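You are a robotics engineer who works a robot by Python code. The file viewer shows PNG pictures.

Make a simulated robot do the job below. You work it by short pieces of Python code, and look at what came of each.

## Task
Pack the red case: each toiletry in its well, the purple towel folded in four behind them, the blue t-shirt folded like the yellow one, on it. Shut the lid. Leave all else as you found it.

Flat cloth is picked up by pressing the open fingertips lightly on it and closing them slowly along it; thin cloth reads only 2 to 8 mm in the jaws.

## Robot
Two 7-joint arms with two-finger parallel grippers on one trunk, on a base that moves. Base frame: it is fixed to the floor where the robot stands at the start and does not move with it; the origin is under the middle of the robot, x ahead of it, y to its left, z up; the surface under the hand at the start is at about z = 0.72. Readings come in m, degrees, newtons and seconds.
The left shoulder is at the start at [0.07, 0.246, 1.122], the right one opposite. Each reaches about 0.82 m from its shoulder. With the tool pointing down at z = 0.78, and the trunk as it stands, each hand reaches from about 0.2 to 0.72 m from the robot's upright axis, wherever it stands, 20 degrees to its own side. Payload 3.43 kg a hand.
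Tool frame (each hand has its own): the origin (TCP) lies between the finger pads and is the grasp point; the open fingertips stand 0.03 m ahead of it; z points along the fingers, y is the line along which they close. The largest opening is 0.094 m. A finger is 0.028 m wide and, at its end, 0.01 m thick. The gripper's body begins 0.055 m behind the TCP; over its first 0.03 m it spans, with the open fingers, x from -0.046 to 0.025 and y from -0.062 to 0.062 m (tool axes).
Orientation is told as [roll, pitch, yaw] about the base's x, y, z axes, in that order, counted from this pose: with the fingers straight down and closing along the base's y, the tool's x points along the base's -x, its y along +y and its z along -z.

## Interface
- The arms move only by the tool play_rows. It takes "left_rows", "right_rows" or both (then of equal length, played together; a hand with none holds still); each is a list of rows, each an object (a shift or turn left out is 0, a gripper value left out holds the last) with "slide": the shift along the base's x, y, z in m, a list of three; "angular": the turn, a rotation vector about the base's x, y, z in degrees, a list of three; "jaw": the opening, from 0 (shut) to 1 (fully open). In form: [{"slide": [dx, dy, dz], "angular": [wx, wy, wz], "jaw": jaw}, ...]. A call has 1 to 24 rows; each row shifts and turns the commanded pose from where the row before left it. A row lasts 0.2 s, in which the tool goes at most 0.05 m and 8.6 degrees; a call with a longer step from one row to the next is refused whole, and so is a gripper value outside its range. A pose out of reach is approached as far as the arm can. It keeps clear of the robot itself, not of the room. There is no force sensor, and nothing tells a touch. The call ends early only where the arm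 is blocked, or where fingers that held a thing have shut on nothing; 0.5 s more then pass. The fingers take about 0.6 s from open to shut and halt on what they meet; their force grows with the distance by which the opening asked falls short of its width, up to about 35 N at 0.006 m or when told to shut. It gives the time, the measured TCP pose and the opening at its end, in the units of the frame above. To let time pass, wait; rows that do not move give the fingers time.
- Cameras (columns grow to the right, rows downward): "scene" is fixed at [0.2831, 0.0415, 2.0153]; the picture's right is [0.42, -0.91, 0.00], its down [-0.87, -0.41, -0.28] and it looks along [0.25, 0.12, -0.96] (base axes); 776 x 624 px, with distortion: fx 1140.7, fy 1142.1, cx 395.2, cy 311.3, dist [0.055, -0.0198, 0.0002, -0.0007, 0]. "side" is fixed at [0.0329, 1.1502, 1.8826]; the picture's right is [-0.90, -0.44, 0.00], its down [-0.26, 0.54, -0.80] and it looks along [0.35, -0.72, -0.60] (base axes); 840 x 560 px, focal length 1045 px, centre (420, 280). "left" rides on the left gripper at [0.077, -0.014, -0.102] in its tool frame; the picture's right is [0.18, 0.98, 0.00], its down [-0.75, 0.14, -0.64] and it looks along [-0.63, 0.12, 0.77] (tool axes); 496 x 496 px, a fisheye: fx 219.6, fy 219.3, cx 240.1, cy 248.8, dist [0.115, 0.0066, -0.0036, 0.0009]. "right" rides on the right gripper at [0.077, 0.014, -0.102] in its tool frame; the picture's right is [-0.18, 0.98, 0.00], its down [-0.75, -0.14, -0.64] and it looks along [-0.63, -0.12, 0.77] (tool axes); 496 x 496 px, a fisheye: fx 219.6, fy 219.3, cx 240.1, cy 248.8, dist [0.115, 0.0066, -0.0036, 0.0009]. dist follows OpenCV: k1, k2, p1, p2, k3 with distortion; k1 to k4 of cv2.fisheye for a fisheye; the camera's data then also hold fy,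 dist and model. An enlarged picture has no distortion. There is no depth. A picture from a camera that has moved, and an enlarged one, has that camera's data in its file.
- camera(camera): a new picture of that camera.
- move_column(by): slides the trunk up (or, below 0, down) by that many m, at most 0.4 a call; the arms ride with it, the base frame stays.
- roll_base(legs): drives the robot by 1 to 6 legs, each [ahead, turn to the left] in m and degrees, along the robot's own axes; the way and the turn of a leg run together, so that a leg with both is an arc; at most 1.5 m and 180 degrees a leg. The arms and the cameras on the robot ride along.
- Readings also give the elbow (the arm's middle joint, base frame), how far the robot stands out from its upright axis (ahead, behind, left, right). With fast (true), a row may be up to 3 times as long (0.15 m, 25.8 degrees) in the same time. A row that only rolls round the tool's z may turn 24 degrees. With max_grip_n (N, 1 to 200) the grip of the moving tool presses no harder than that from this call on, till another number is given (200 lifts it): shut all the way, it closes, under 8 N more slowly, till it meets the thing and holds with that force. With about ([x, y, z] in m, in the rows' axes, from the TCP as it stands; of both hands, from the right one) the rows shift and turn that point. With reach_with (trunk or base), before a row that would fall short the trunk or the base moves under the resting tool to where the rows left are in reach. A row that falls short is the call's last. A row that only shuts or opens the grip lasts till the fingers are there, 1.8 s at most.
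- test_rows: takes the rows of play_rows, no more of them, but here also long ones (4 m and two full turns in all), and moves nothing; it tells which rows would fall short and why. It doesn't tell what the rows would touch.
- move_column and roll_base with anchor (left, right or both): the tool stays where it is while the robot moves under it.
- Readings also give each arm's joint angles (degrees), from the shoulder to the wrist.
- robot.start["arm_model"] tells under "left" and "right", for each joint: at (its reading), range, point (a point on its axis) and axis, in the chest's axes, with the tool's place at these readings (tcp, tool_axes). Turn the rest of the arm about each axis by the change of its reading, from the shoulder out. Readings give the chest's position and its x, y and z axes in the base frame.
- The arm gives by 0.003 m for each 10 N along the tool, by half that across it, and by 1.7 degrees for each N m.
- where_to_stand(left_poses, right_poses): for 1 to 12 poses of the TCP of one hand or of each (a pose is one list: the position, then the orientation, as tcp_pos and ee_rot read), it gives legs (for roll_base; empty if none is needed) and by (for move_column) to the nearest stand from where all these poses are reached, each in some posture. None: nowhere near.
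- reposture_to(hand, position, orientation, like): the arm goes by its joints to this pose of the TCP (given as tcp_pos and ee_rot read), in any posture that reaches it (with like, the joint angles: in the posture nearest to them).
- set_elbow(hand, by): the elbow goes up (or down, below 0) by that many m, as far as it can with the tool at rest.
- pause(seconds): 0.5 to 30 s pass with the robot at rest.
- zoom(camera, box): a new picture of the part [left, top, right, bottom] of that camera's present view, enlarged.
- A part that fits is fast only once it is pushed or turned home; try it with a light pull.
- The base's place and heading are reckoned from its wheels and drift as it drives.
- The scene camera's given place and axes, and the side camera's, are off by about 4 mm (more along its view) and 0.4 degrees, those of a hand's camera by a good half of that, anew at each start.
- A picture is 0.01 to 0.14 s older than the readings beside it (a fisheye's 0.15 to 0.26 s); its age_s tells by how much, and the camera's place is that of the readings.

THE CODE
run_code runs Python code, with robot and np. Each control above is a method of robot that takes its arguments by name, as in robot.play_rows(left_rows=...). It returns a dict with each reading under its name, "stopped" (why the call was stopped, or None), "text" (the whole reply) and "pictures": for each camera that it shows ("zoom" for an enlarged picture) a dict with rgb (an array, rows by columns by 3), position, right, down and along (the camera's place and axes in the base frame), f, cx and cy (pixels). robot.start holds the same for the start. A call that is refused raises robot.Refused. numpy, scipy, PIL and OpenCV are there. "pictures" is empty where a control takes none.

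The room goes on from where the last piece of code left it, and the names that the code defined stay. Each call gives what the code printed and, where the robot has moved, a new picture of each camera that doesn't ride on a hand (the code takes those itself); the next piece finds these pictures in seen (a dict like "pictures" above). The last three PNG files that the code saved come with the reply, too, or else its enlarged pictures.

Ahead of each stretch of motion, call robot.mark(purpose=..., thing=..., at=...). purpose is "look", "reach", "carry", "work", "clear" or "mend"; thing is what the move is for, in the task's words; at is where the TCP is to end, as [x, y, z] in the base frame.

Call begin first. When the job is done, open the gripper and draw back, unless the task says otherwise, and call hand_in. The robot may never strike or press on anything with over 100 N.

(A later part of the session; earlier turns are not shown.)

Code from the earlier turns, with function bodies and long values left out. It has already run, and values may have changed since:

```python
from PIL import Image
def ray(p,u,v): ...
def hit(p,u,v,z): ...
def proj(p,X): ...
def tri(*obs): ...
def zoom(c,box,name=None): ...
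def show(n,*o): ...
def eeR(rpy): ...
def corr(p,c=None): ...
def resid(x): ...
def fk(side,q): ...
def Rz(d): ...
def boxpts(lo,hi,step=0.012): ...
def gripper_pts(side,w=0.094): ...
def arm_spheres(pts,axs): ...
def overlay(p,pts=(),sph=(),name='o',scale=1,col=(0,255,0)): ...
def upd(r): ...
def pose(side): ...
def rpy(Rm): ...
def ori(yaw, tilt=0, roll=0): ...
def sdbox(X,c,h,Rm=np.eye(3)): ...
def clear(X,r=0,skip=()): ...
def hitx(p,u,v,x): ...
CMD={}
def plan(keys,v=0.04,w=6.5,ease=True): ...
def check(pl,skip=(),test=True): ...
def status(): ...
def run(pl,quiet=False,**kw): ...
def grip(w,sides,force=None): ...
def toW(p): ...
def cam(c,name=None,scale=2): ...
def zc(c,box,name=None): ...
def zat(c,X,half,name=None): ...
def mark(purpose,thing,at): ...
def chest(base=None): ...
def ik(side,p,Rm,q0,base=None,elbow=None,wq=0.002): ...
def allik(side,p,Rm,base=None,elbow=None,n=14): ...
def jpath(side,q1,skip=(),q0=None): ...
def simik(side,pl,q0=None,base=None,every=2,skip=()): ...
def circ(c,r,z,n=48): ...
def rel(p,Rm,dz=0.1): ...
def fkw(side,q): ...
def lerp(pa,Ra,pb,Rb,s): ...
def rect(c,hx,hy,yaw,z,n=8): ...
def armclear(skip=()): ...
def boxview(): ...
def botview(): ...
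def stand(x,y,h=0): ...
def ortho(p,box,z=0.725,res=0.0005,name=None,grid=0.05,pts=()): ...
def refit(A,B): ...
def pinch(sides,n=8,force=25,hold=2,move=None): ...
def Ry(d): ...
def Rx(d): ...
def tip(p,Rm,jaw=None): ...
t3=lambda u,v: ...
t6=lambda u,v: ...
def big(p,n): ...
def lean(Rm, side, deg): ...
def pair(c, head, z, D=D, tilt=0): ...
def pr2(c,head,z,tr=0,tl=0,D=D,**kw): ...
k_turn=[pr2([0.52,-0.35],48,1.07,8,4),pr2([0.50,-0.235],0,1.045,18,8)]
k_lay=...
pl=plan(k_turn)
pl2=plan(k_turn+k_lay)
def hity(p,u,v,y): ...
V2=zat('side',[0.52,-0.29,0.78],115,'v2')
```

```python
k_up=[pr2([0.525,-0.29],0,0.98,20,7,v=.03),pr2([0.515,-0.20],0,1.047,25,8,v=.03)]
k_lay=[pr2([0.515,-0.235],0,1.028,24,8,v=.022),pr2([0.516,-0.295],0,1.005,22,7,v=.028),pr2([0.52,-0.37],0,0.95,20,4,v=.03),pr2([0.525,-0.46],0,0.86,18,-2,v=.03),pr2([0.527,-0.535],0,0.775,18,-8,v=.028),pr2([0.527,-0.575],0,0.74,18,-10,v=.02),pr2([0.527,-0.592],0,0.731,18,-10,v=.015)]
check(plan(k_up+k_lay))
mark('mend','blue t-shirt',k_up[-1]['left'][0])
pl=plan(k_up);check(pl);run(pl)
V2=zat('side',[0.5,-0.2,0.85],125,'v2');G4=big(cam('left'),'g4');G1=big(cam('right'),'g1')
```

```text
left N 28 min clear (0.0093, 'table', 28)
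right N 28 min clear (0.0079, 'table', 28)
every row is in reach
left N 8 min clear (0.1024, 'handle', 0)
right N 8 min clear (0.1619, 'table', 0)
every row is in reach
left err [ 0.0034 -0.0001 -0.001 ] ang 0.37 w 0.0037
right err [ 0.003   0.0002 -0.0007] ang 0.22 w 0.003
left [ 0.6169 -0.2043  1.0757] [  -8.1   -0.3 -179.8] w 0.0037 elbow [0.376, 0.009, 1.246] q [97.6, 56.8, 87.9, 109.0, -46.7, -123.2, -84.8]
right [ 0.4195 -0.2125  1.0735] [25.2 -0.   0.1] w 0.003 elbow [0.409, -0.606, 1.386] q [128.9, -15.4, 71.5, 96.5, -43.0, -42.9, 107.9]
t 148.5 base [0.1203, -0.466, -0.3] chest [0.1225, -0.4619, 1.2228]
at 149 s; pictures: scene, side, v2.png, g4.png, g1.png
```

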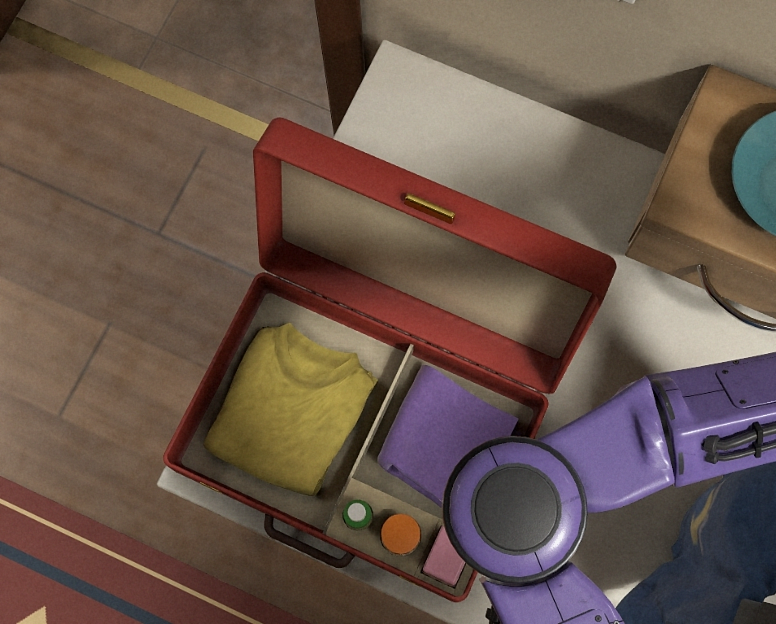

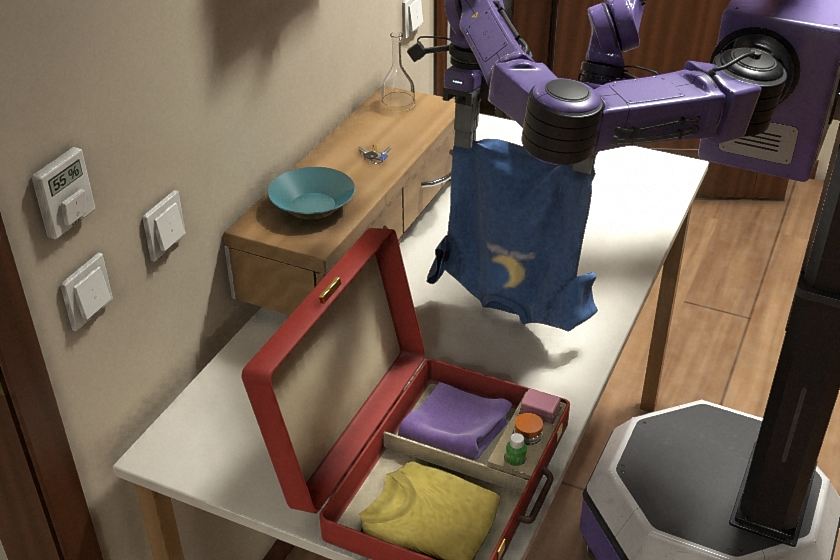

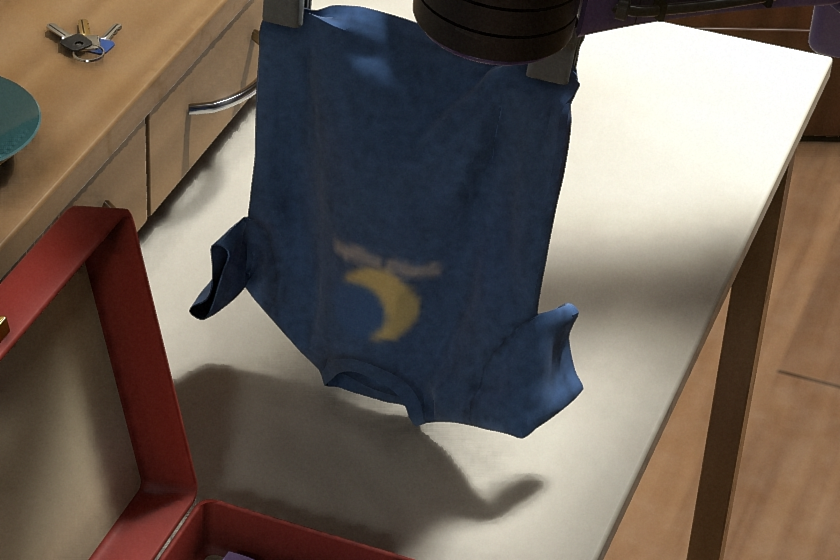

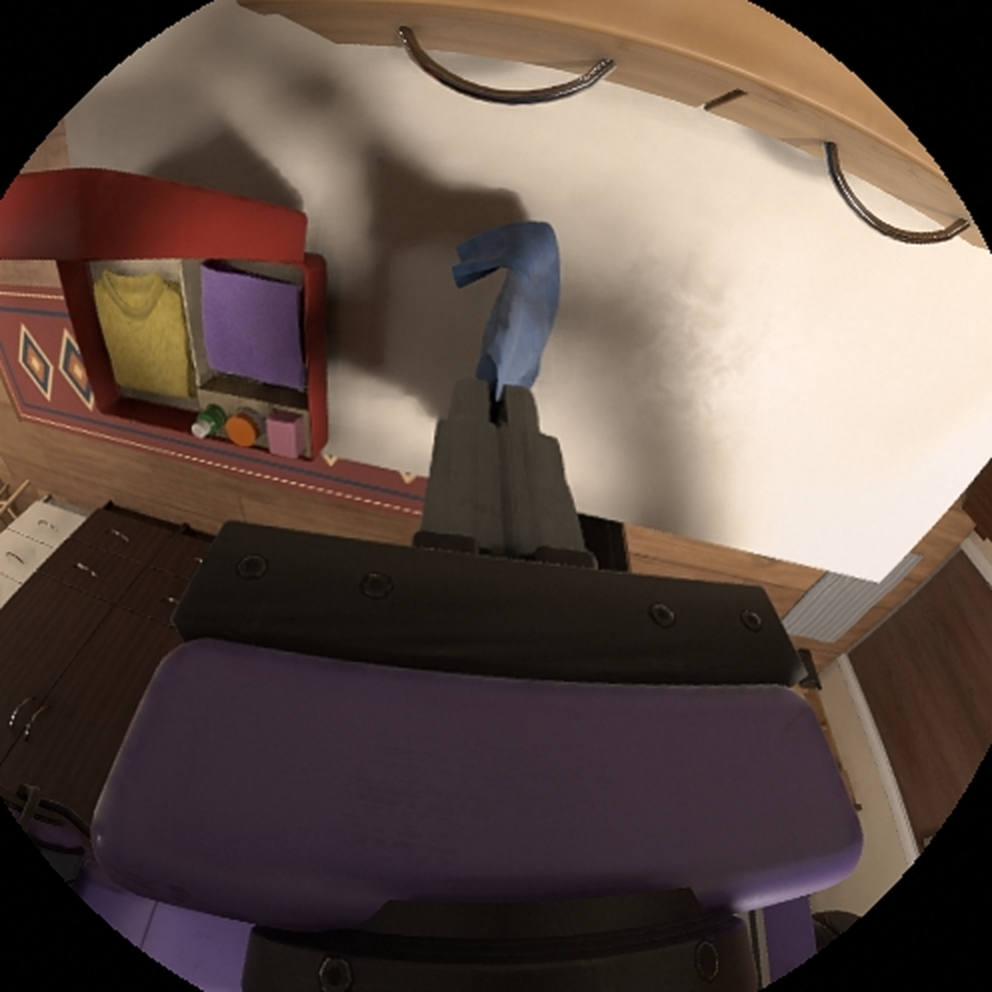

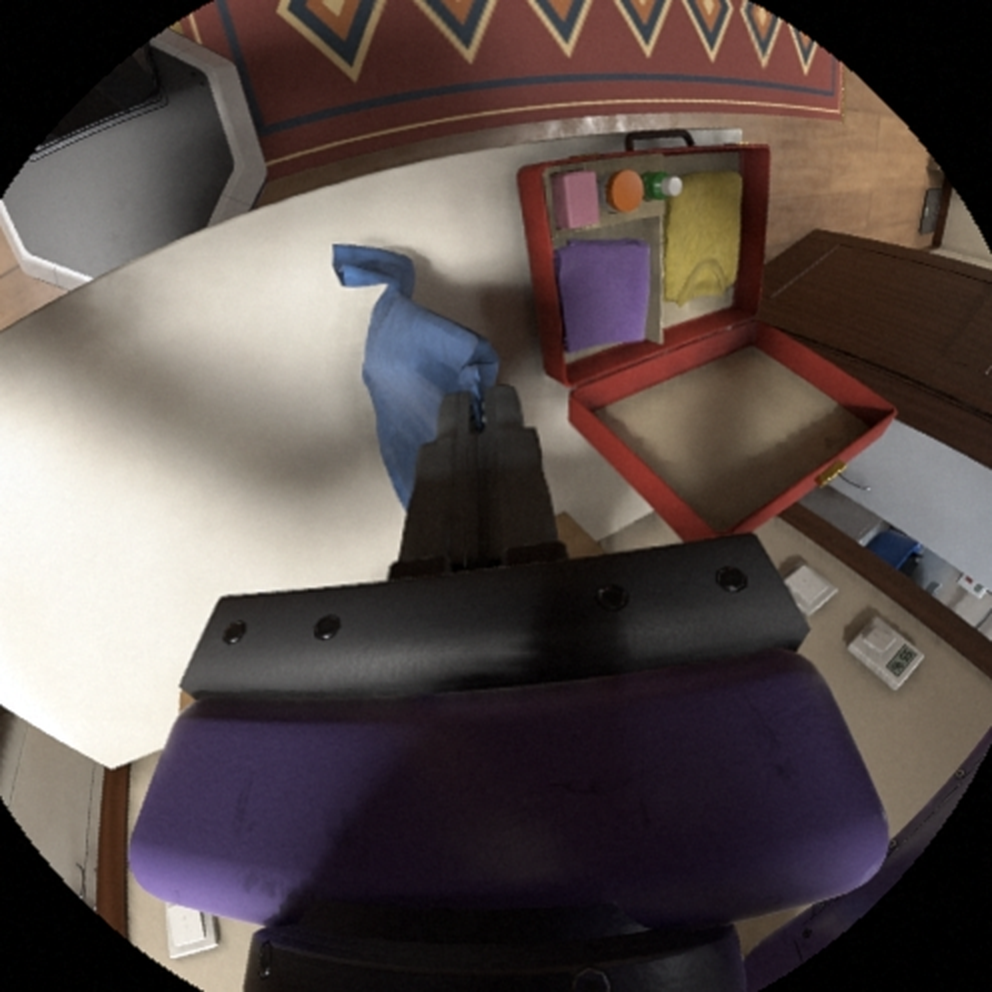

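```python
mark('work','blue t-shirt',k_lay[-1]['left'][0])
run(plan(k_lay[:3]))
V2=zat('side',[0.52,-0.29,0.80],115,'v2');G4=big(cam('left'),'g4');G1=big(cam('right'),'g1')
```

```text
left err [ 0.0036 -0.0001 -0.0014] ang 0.21 w 0.0037
right err [ 0.0027 -0.0002 -0.001 ] ang 0.1 w 0.003
left [ 0.6221 -0.3722  0.9785] [  -4.1   -0.  -179.8] w 0.0037 elbow [0.456, -0.094, 1.198] q [84.7, 30.8, 87.4, 98.3, -62.0, -108.4, -76.7]
right [ 0.4242 -0.3804  0.9772] [20.1  0.  -0. ] w 0.003 elbow [0.412, -0.673, 1.41] q [134.0, -2.7, 51.4, 124.9, -63.2, -21.2, 108.6]
t 151.7 base [0.1203, -0.466, -0.3] chest [0.1223, -0.4616, 1.2231]
at 152 s; pictures: scene, side, v2.png, g4.png, g1.png
```

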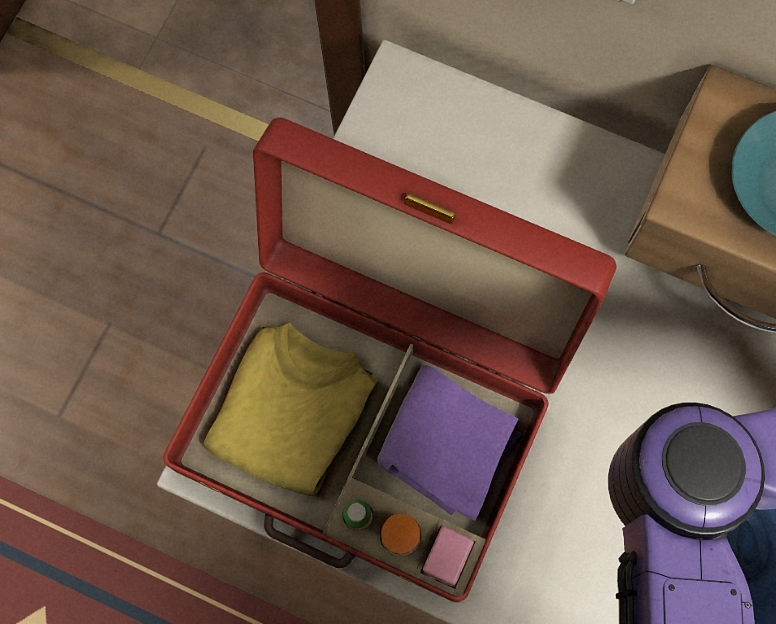

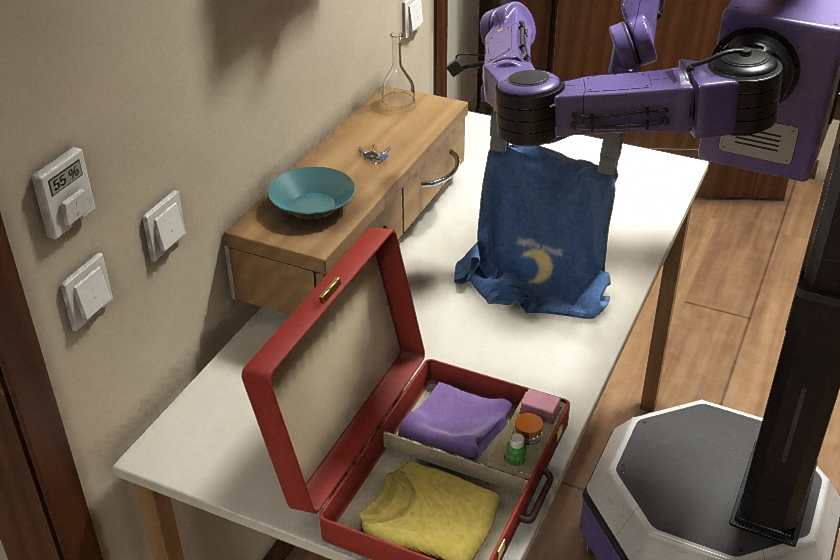

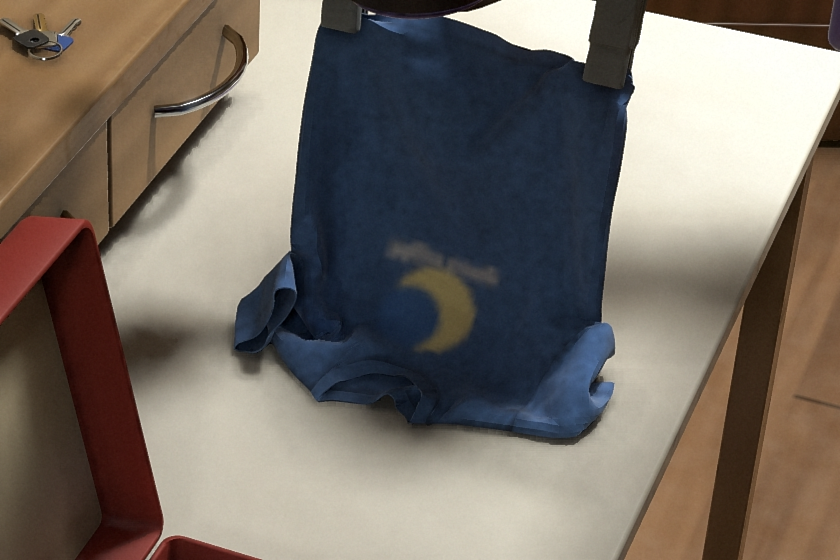

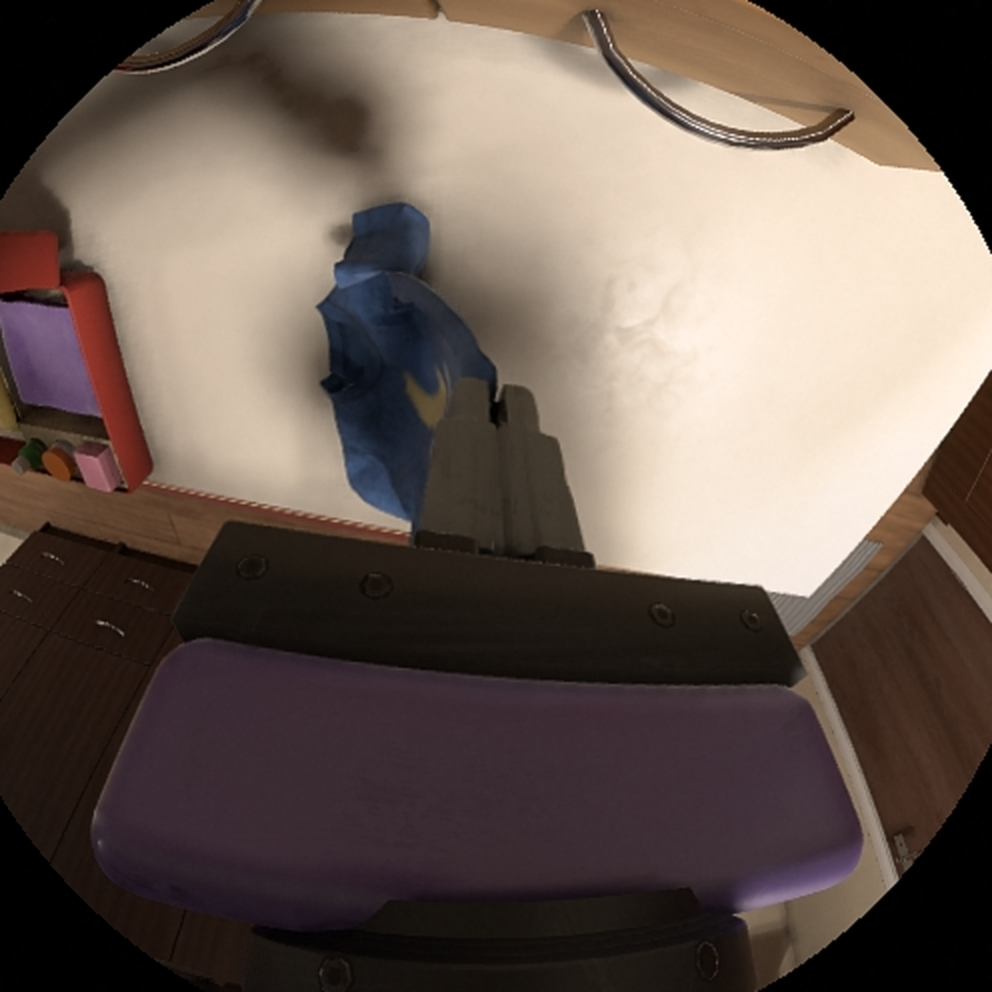

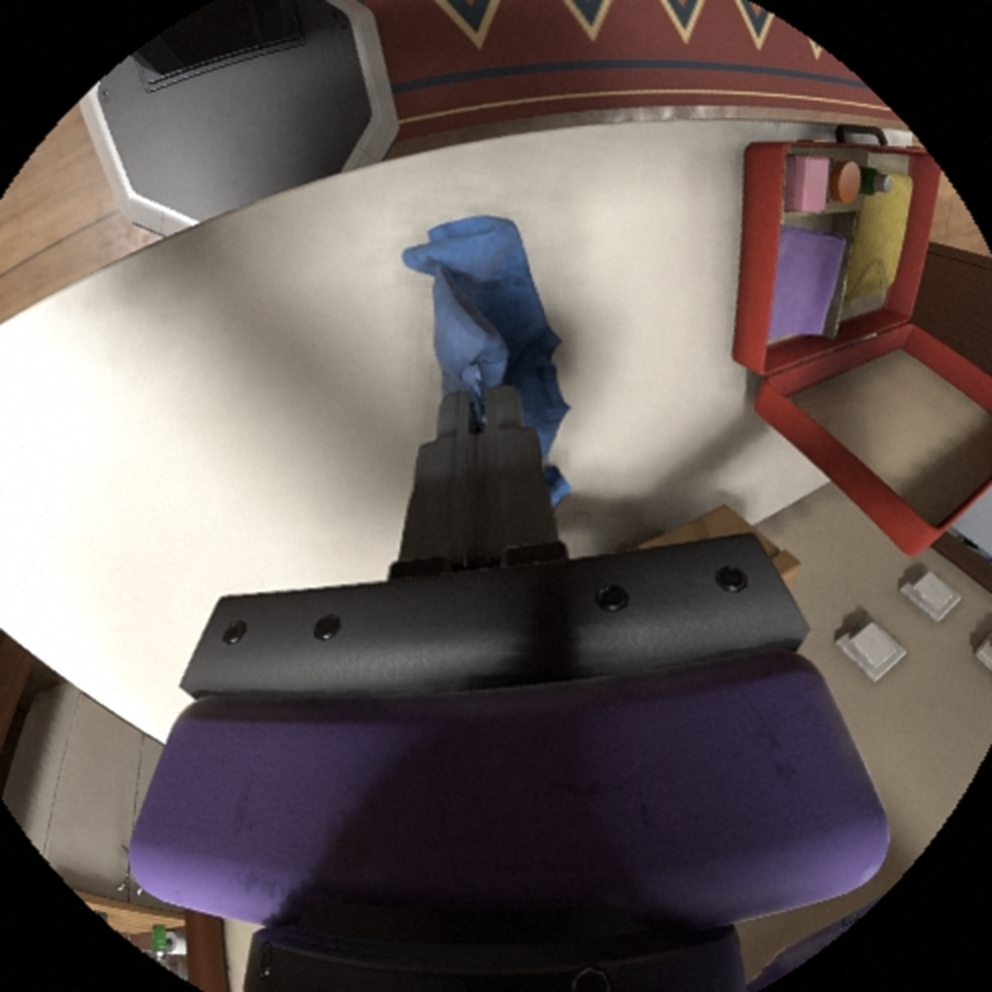

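```python
k2=[pr2([0.532,-0.455],0,0.865,18,-2,v=.028),pr2([0.535,-0.535],0,0.78,18,-8,v=.028),pr2([0.535,-0.575],0,0.742,18,-12,v=.02),pr2([0.535,-0.592],0,0.731,18,-12,v=.015)]
pl=plan(k2);check(pl);run(pl,reach_with='trunk')
V2=zat('side',[0.53,-0.42,0.73],100,'v2');G4=big(cam('left'),'g4');G1=big(cam('right'),'g1')
```

```text
left N 13 min clear (0.0068, 'handle', 13)
right N 13 min clear (0.0079, 'table', 13)
every row is in reach
left err [ 0.0027  0.0001 -0.001 ] ang 0.22 w 0.0035
right err [ 0.003  -0.0002 -0.0013] ang 0.52 w 0.003
left [ 0.6362 -0.5857  0.7593] [ 11.9   0.2 180. ] w 0.0035 elbow [0.425, -0.315, 1.077] q [58.2, -14.0, 87.6, 35.9, -86.8, -69.4, -108.8]
right [ 0.4395 -0.6015  0.7582] [18.5 -0.1  0.1] w 0.003 elbow [0.479, -0.723, 1.266] q [104.4, 3.5, 8.5, 118.7, -39.8, 19.1, 27.1]
t 156.0 base [0.1203, -0.466, -0.3] chest [0.1223, -0.4617, 1.2224]
at 156 s; pictures: scene, side, v2.png, g4.png, g1.png
```

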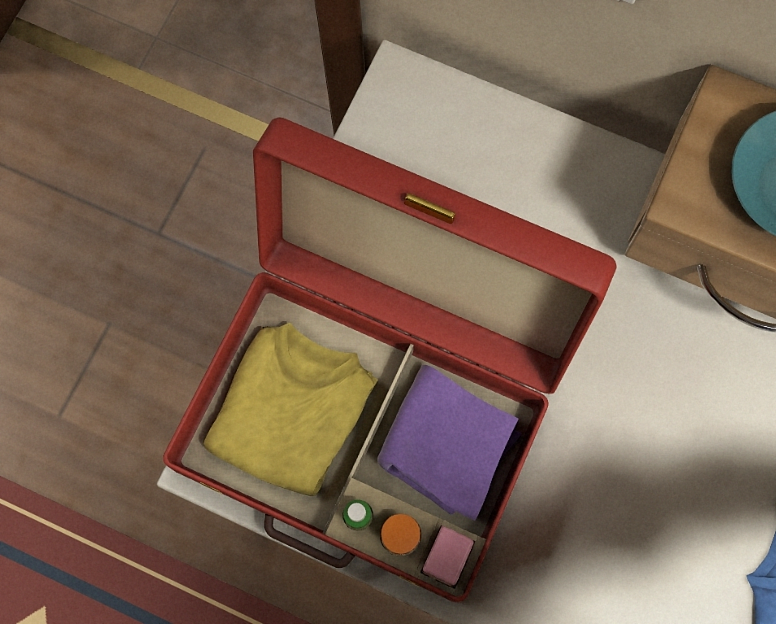

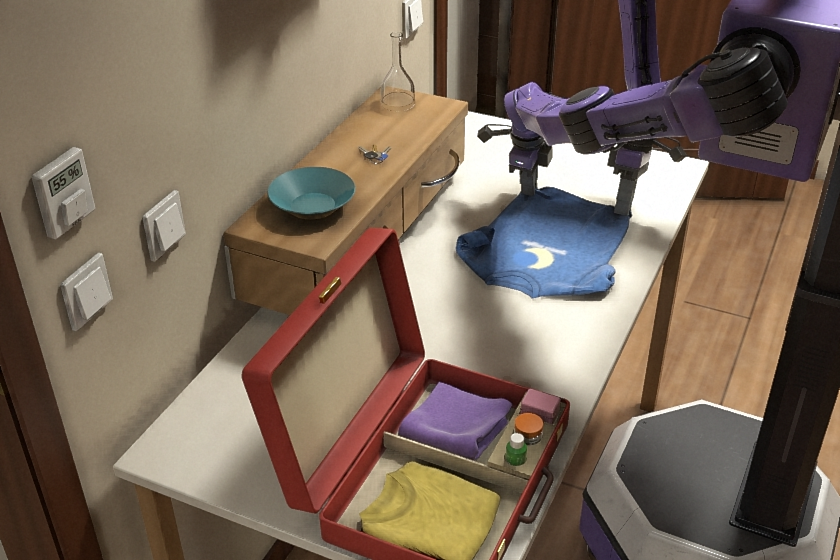

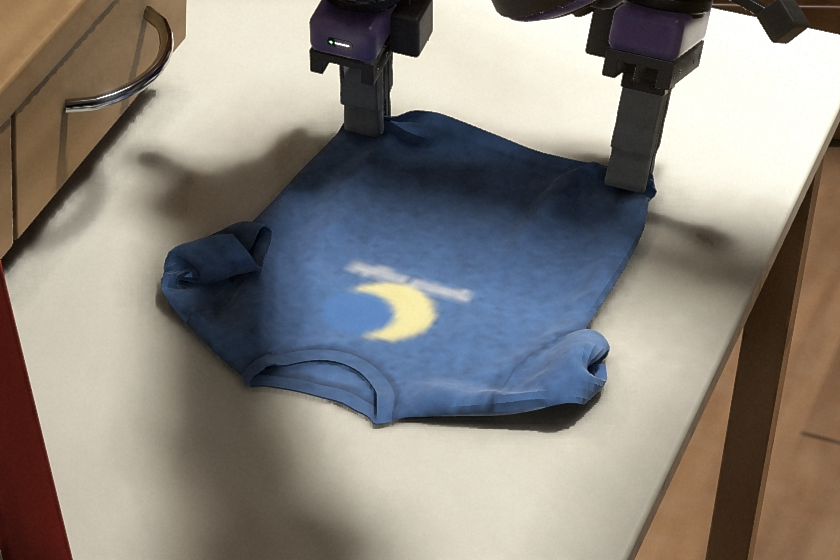

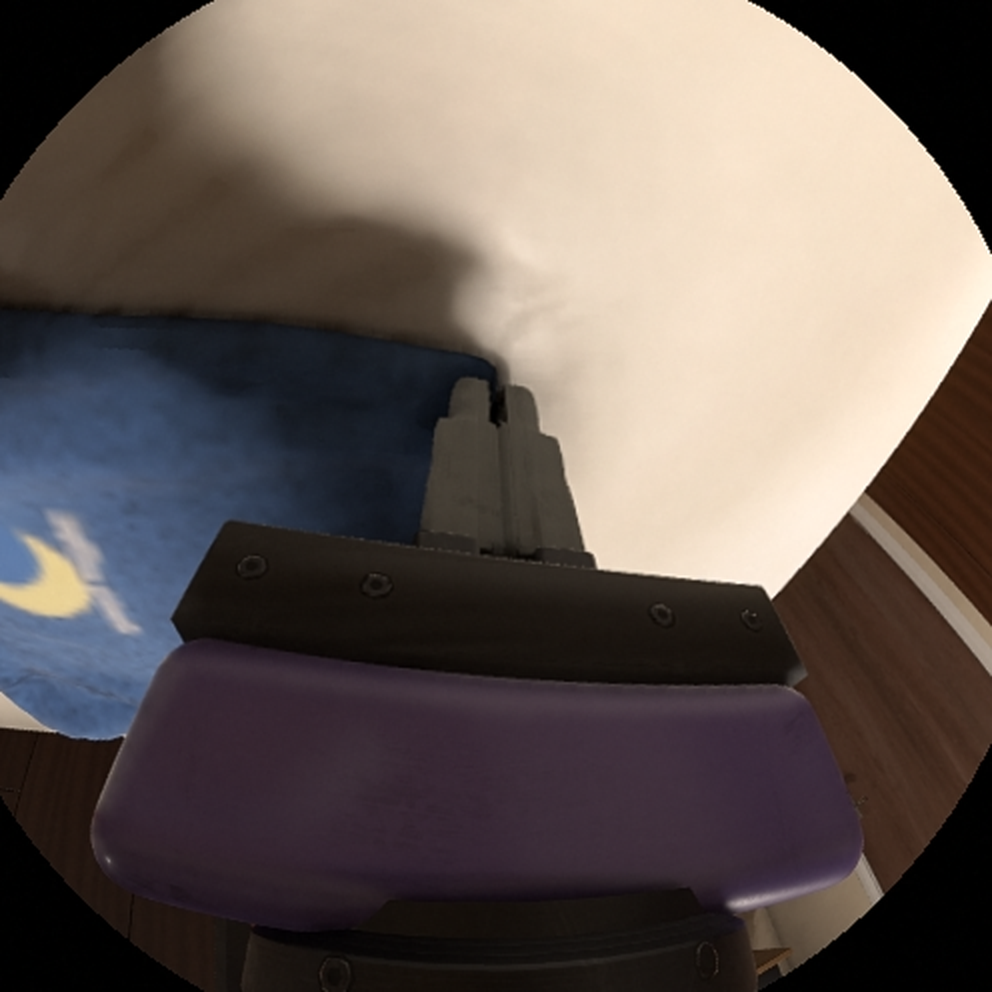

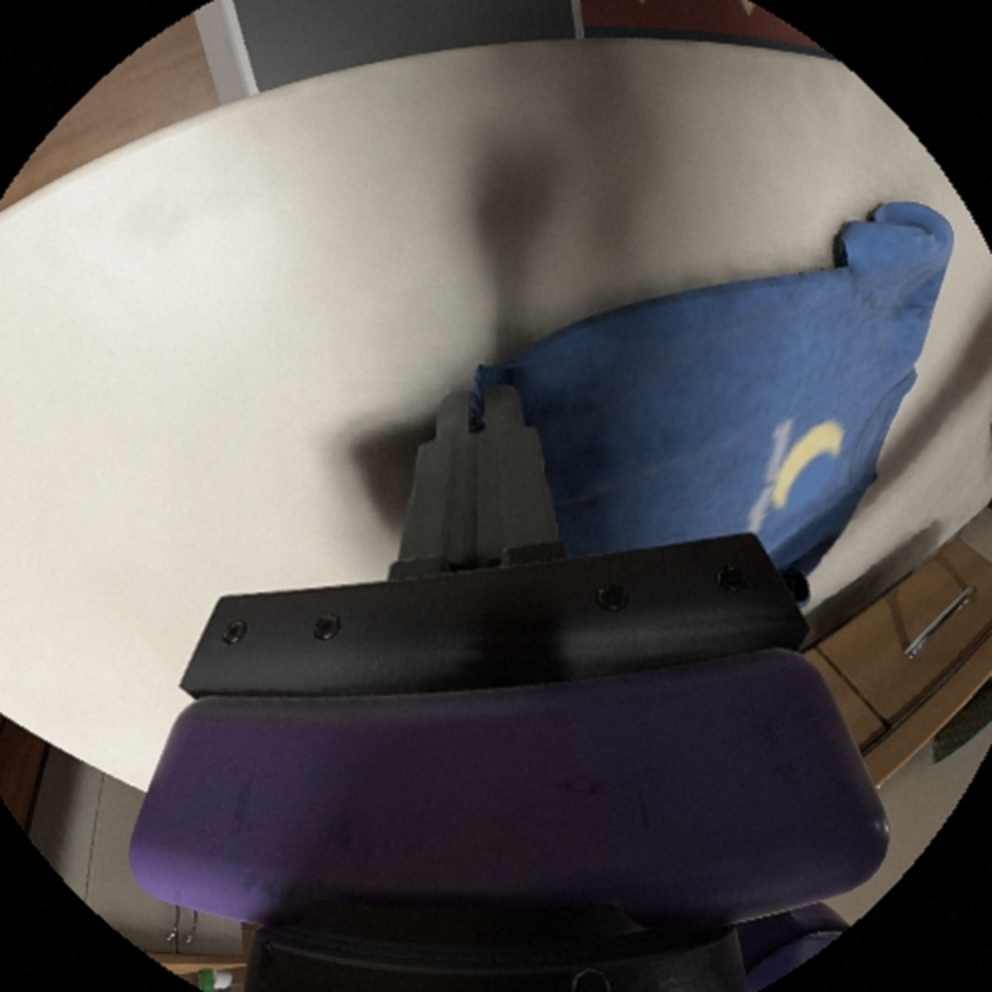

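```python
cl,Rl_=CMD['left'];cr,Rr_=CMD['right']
mark('clear','blue t-shirt',cl+[0,0,0.04])
pl=plan([{'left':(cl+[0,-0.003,0.003],None,0.018),'right':(cr+[0,-0.004,0.004],None,0.018),'n':3},{'left':(cl+[-0.012,-0.004,0.04],None,0.024),'right':(cr+[0,-0.012,0.04],None,0.024),'n':2}]);check(pl);run(pl,quiet=True)
mark('reach','blue t-shirt',[0.66,-0.37,0.755])
pl=plan([{'left':([0.615,-0.50,0.85],ori(-135),0.04),'right':([0.43,-0.56,0.85],ori(30),0.04)},{'left':([0.64,-0.39,0.88],ori(-90),0.045),'right':([0.42,-0.43,0.88],ori(70),0.045)}],w=7.5);check(pl);run(pl)
V2=zat('side',[0.53,-0.42,0.73],100,'v2');G4=big(cam('left'),'g4');G1=big(cam('right'),'g1')
```

```text
left N 5 min clear (0.0068, 'handle', 0)
right N 5 min clear (0.0078, 'table', 1)
every row is in reach
left err [ 0.0033 -0.0002 -0.0009] ang 0.22 w 0.0224
right err [ 0.0029 -0.0003 -0.001 ] ang 0.24 w 0.0222
left N 15 min clear (0.0425, 'shelf', 0)
right N 15 min clear (0.0442, 'table', 0)
every row is in reach
left err [ 0.004   0.0001 -0.0012] ang 0.13 w 0.0434
right err [ 0.0025 -0.0003 -0.0013] ang 0.3 w 0.0434
left [ 0.644  -0.3899  0.8788] [  0.    0.1 -89.9] w 0.0434 elbow [0.459, -0.12, 1.155] q [76.4, 25.3, 82.5, 86.2, -74.8, -90.9, 0.7]
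right [ 0.4225 -0.4303  0.8787] [ 0.2  0.2 70.1] w 0.0434 elbow [0.444, -0.628, 1.343] q [119.7, -12.1, 45.1, 116.4, 93.7, 39.2, -152.2]
t 163.2 base [0.1203, -0.466, -0.3] chest [0.1224, -0.4619, 1.2231]
at 163 s; pictures: scene, side, v2.png, g4.png, g1.png
```

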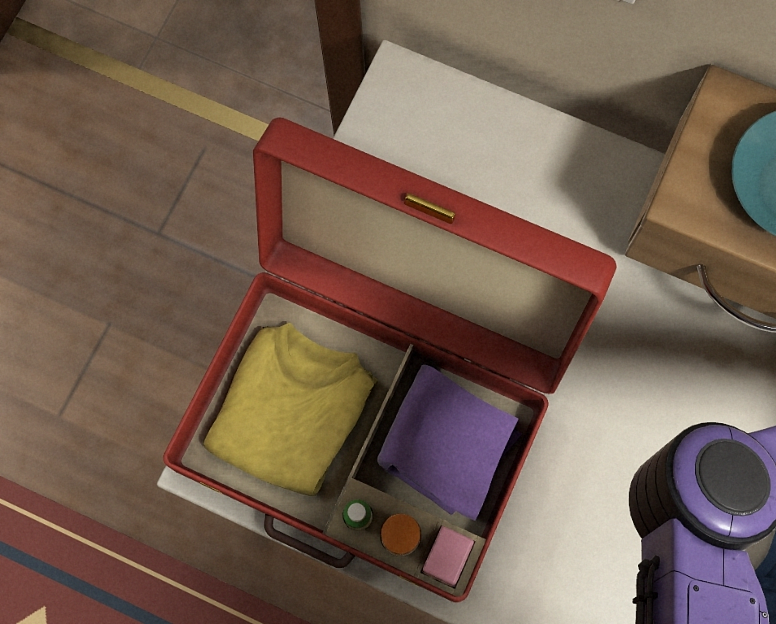

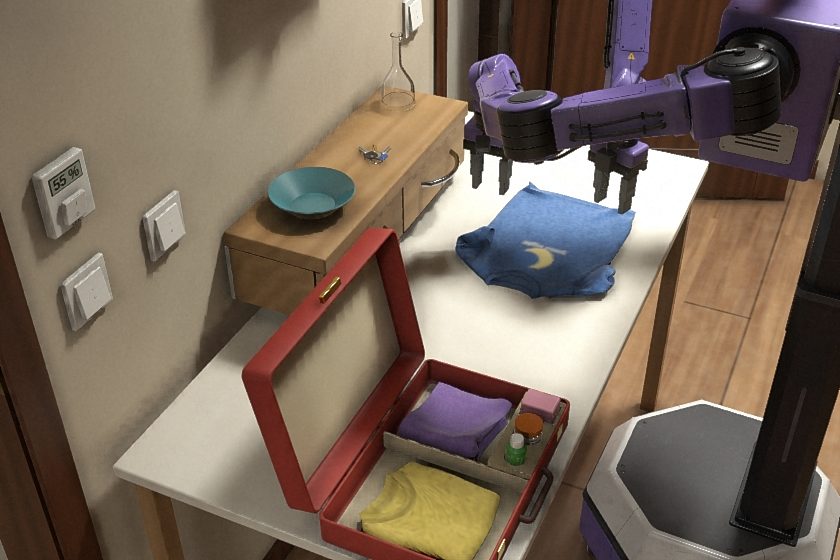

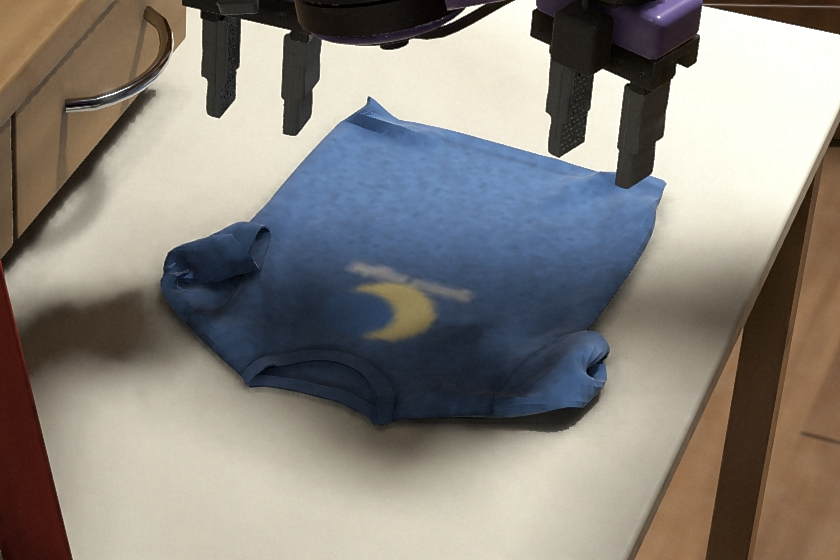

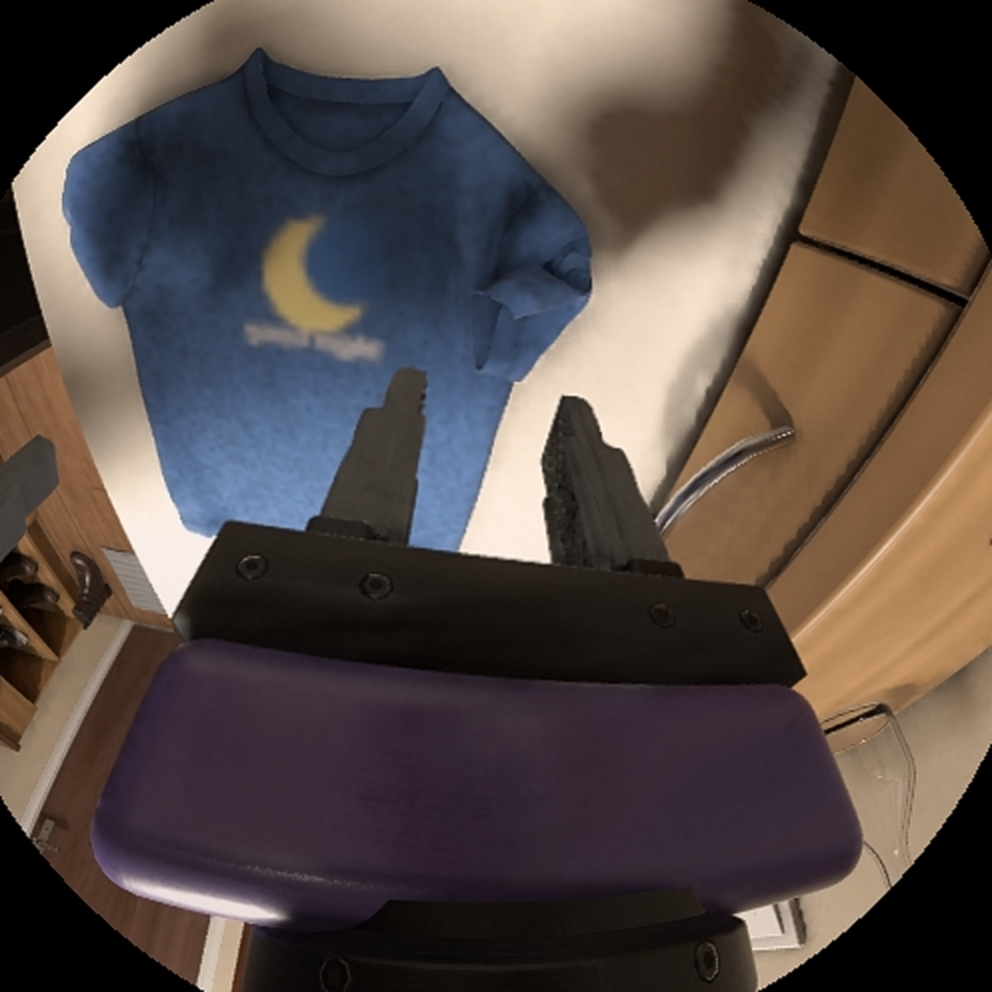

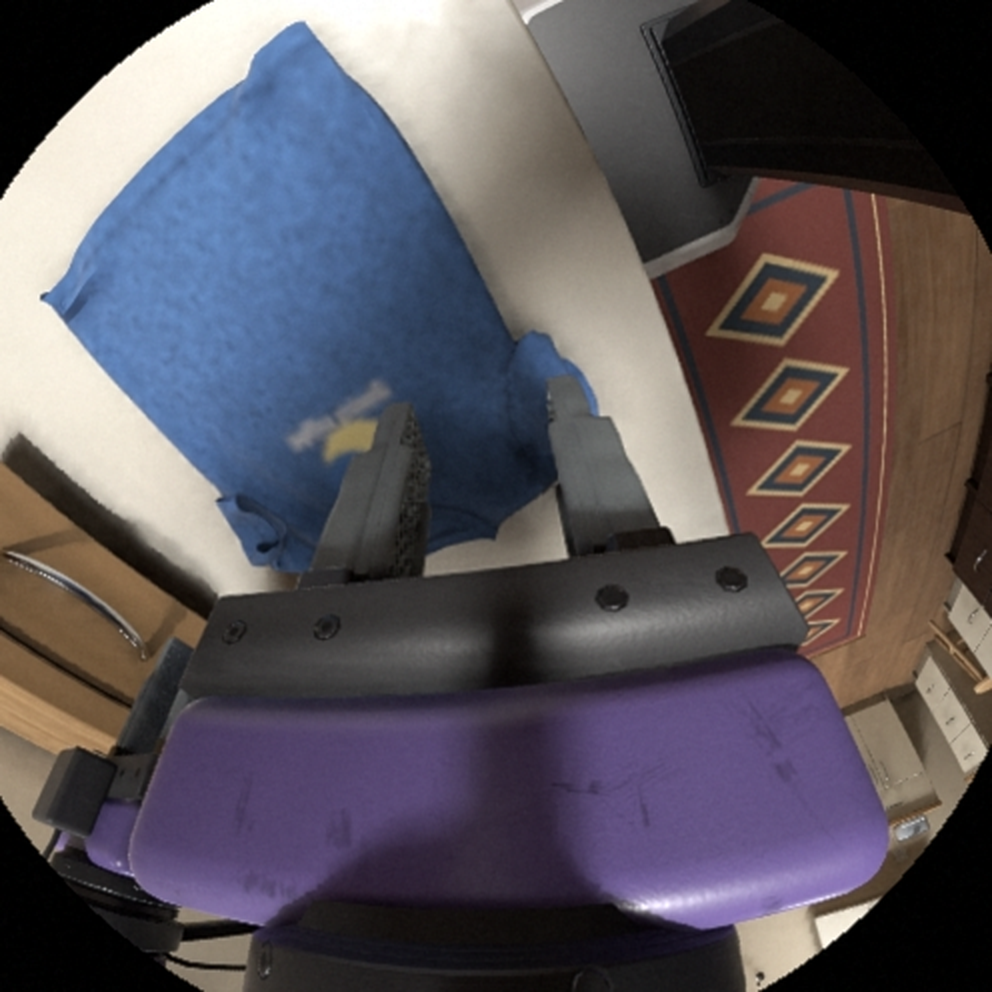

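```python
box=(0.33,0.75,-0.65,-0.24)
Image.fromarray(np.hstack([ortho(G4,box,z=0.726,res=0.0006),ortho(G1,box,z=0.726,res=0.0006)])).save('o1.png')
G5=big(zat('left',[0.66,-0.37,0.74],55),'g5');V3=zat('side',[0.40,-0.36,0.735],24,'v3')
```

```text
at 163 s; pictures: o1.png, g5.png, v3.png
```

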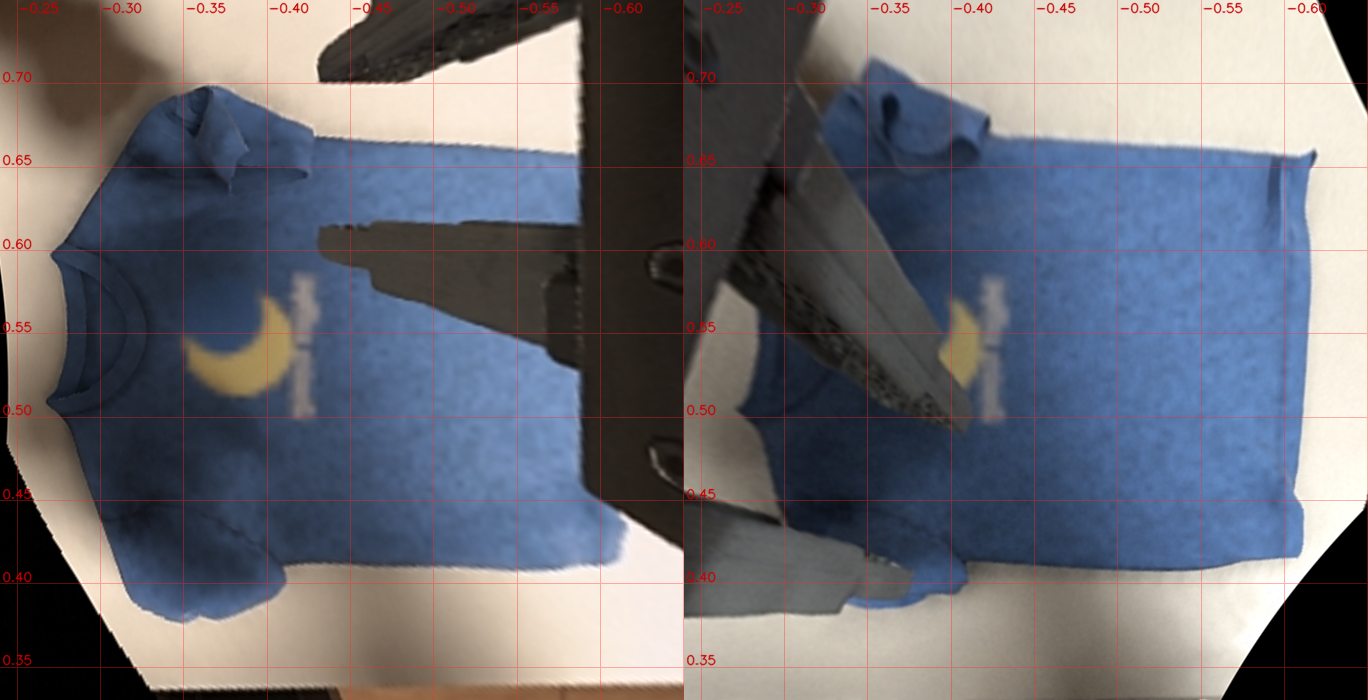

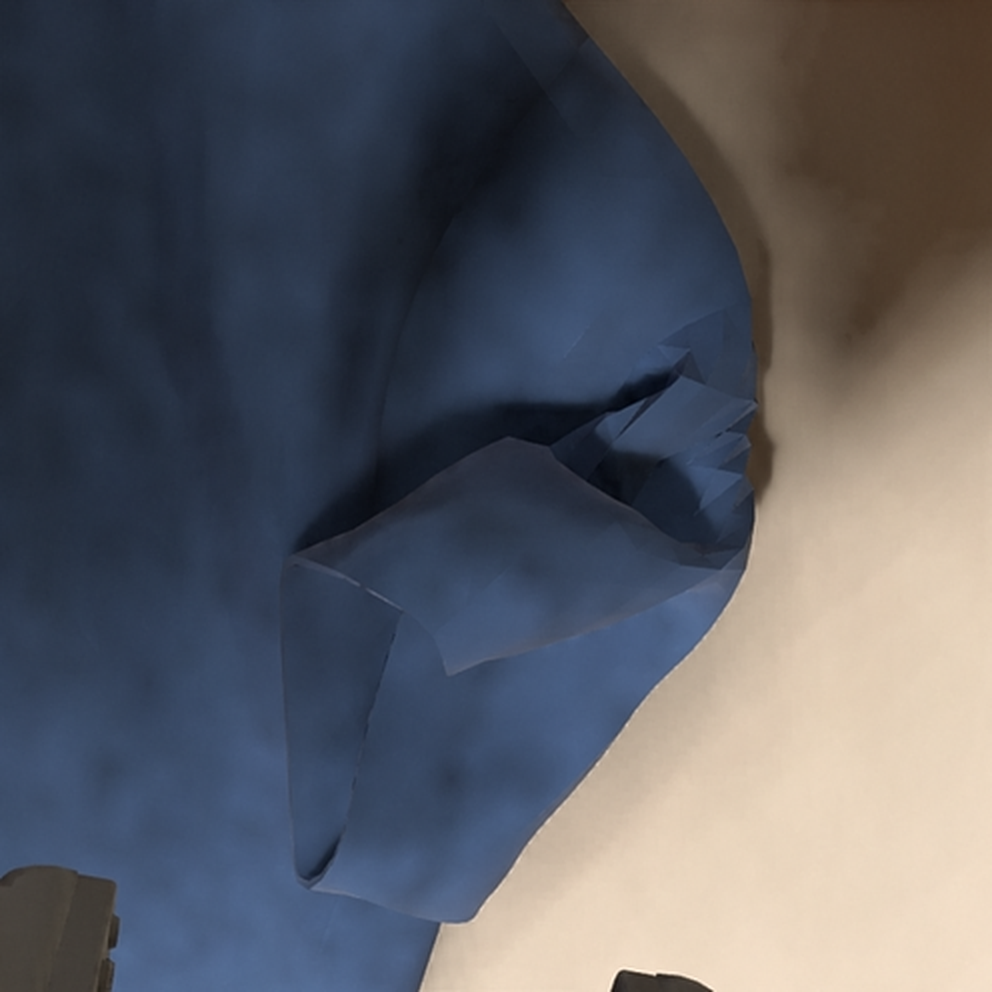

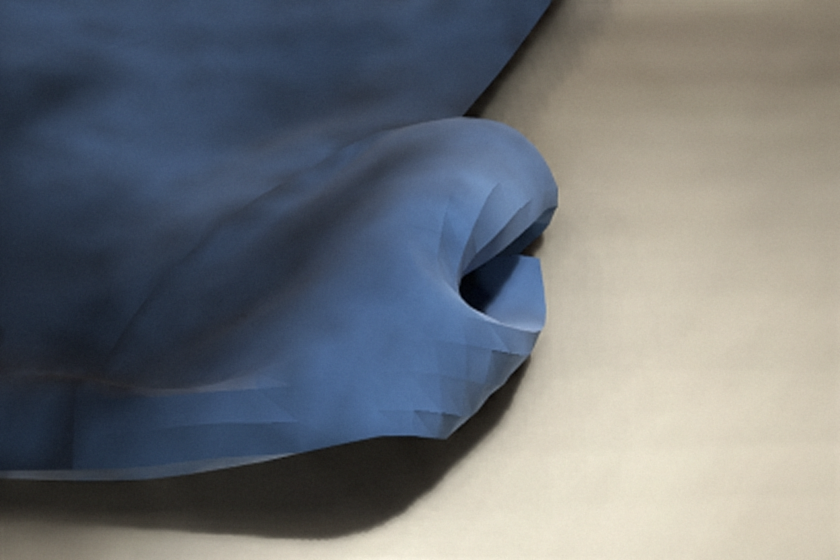

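```python
V4=zat('side',[0.66,-0.37,0.74],24,'v4');G6=big(zat('left',[0.40,-0.36,0.735],45),'g6');G7=big(zat('right',[0.40,-0.36,0.735],45),'g7')
```

```text
at 163 s; pictures: v4.png, g6.png, g7.png
```

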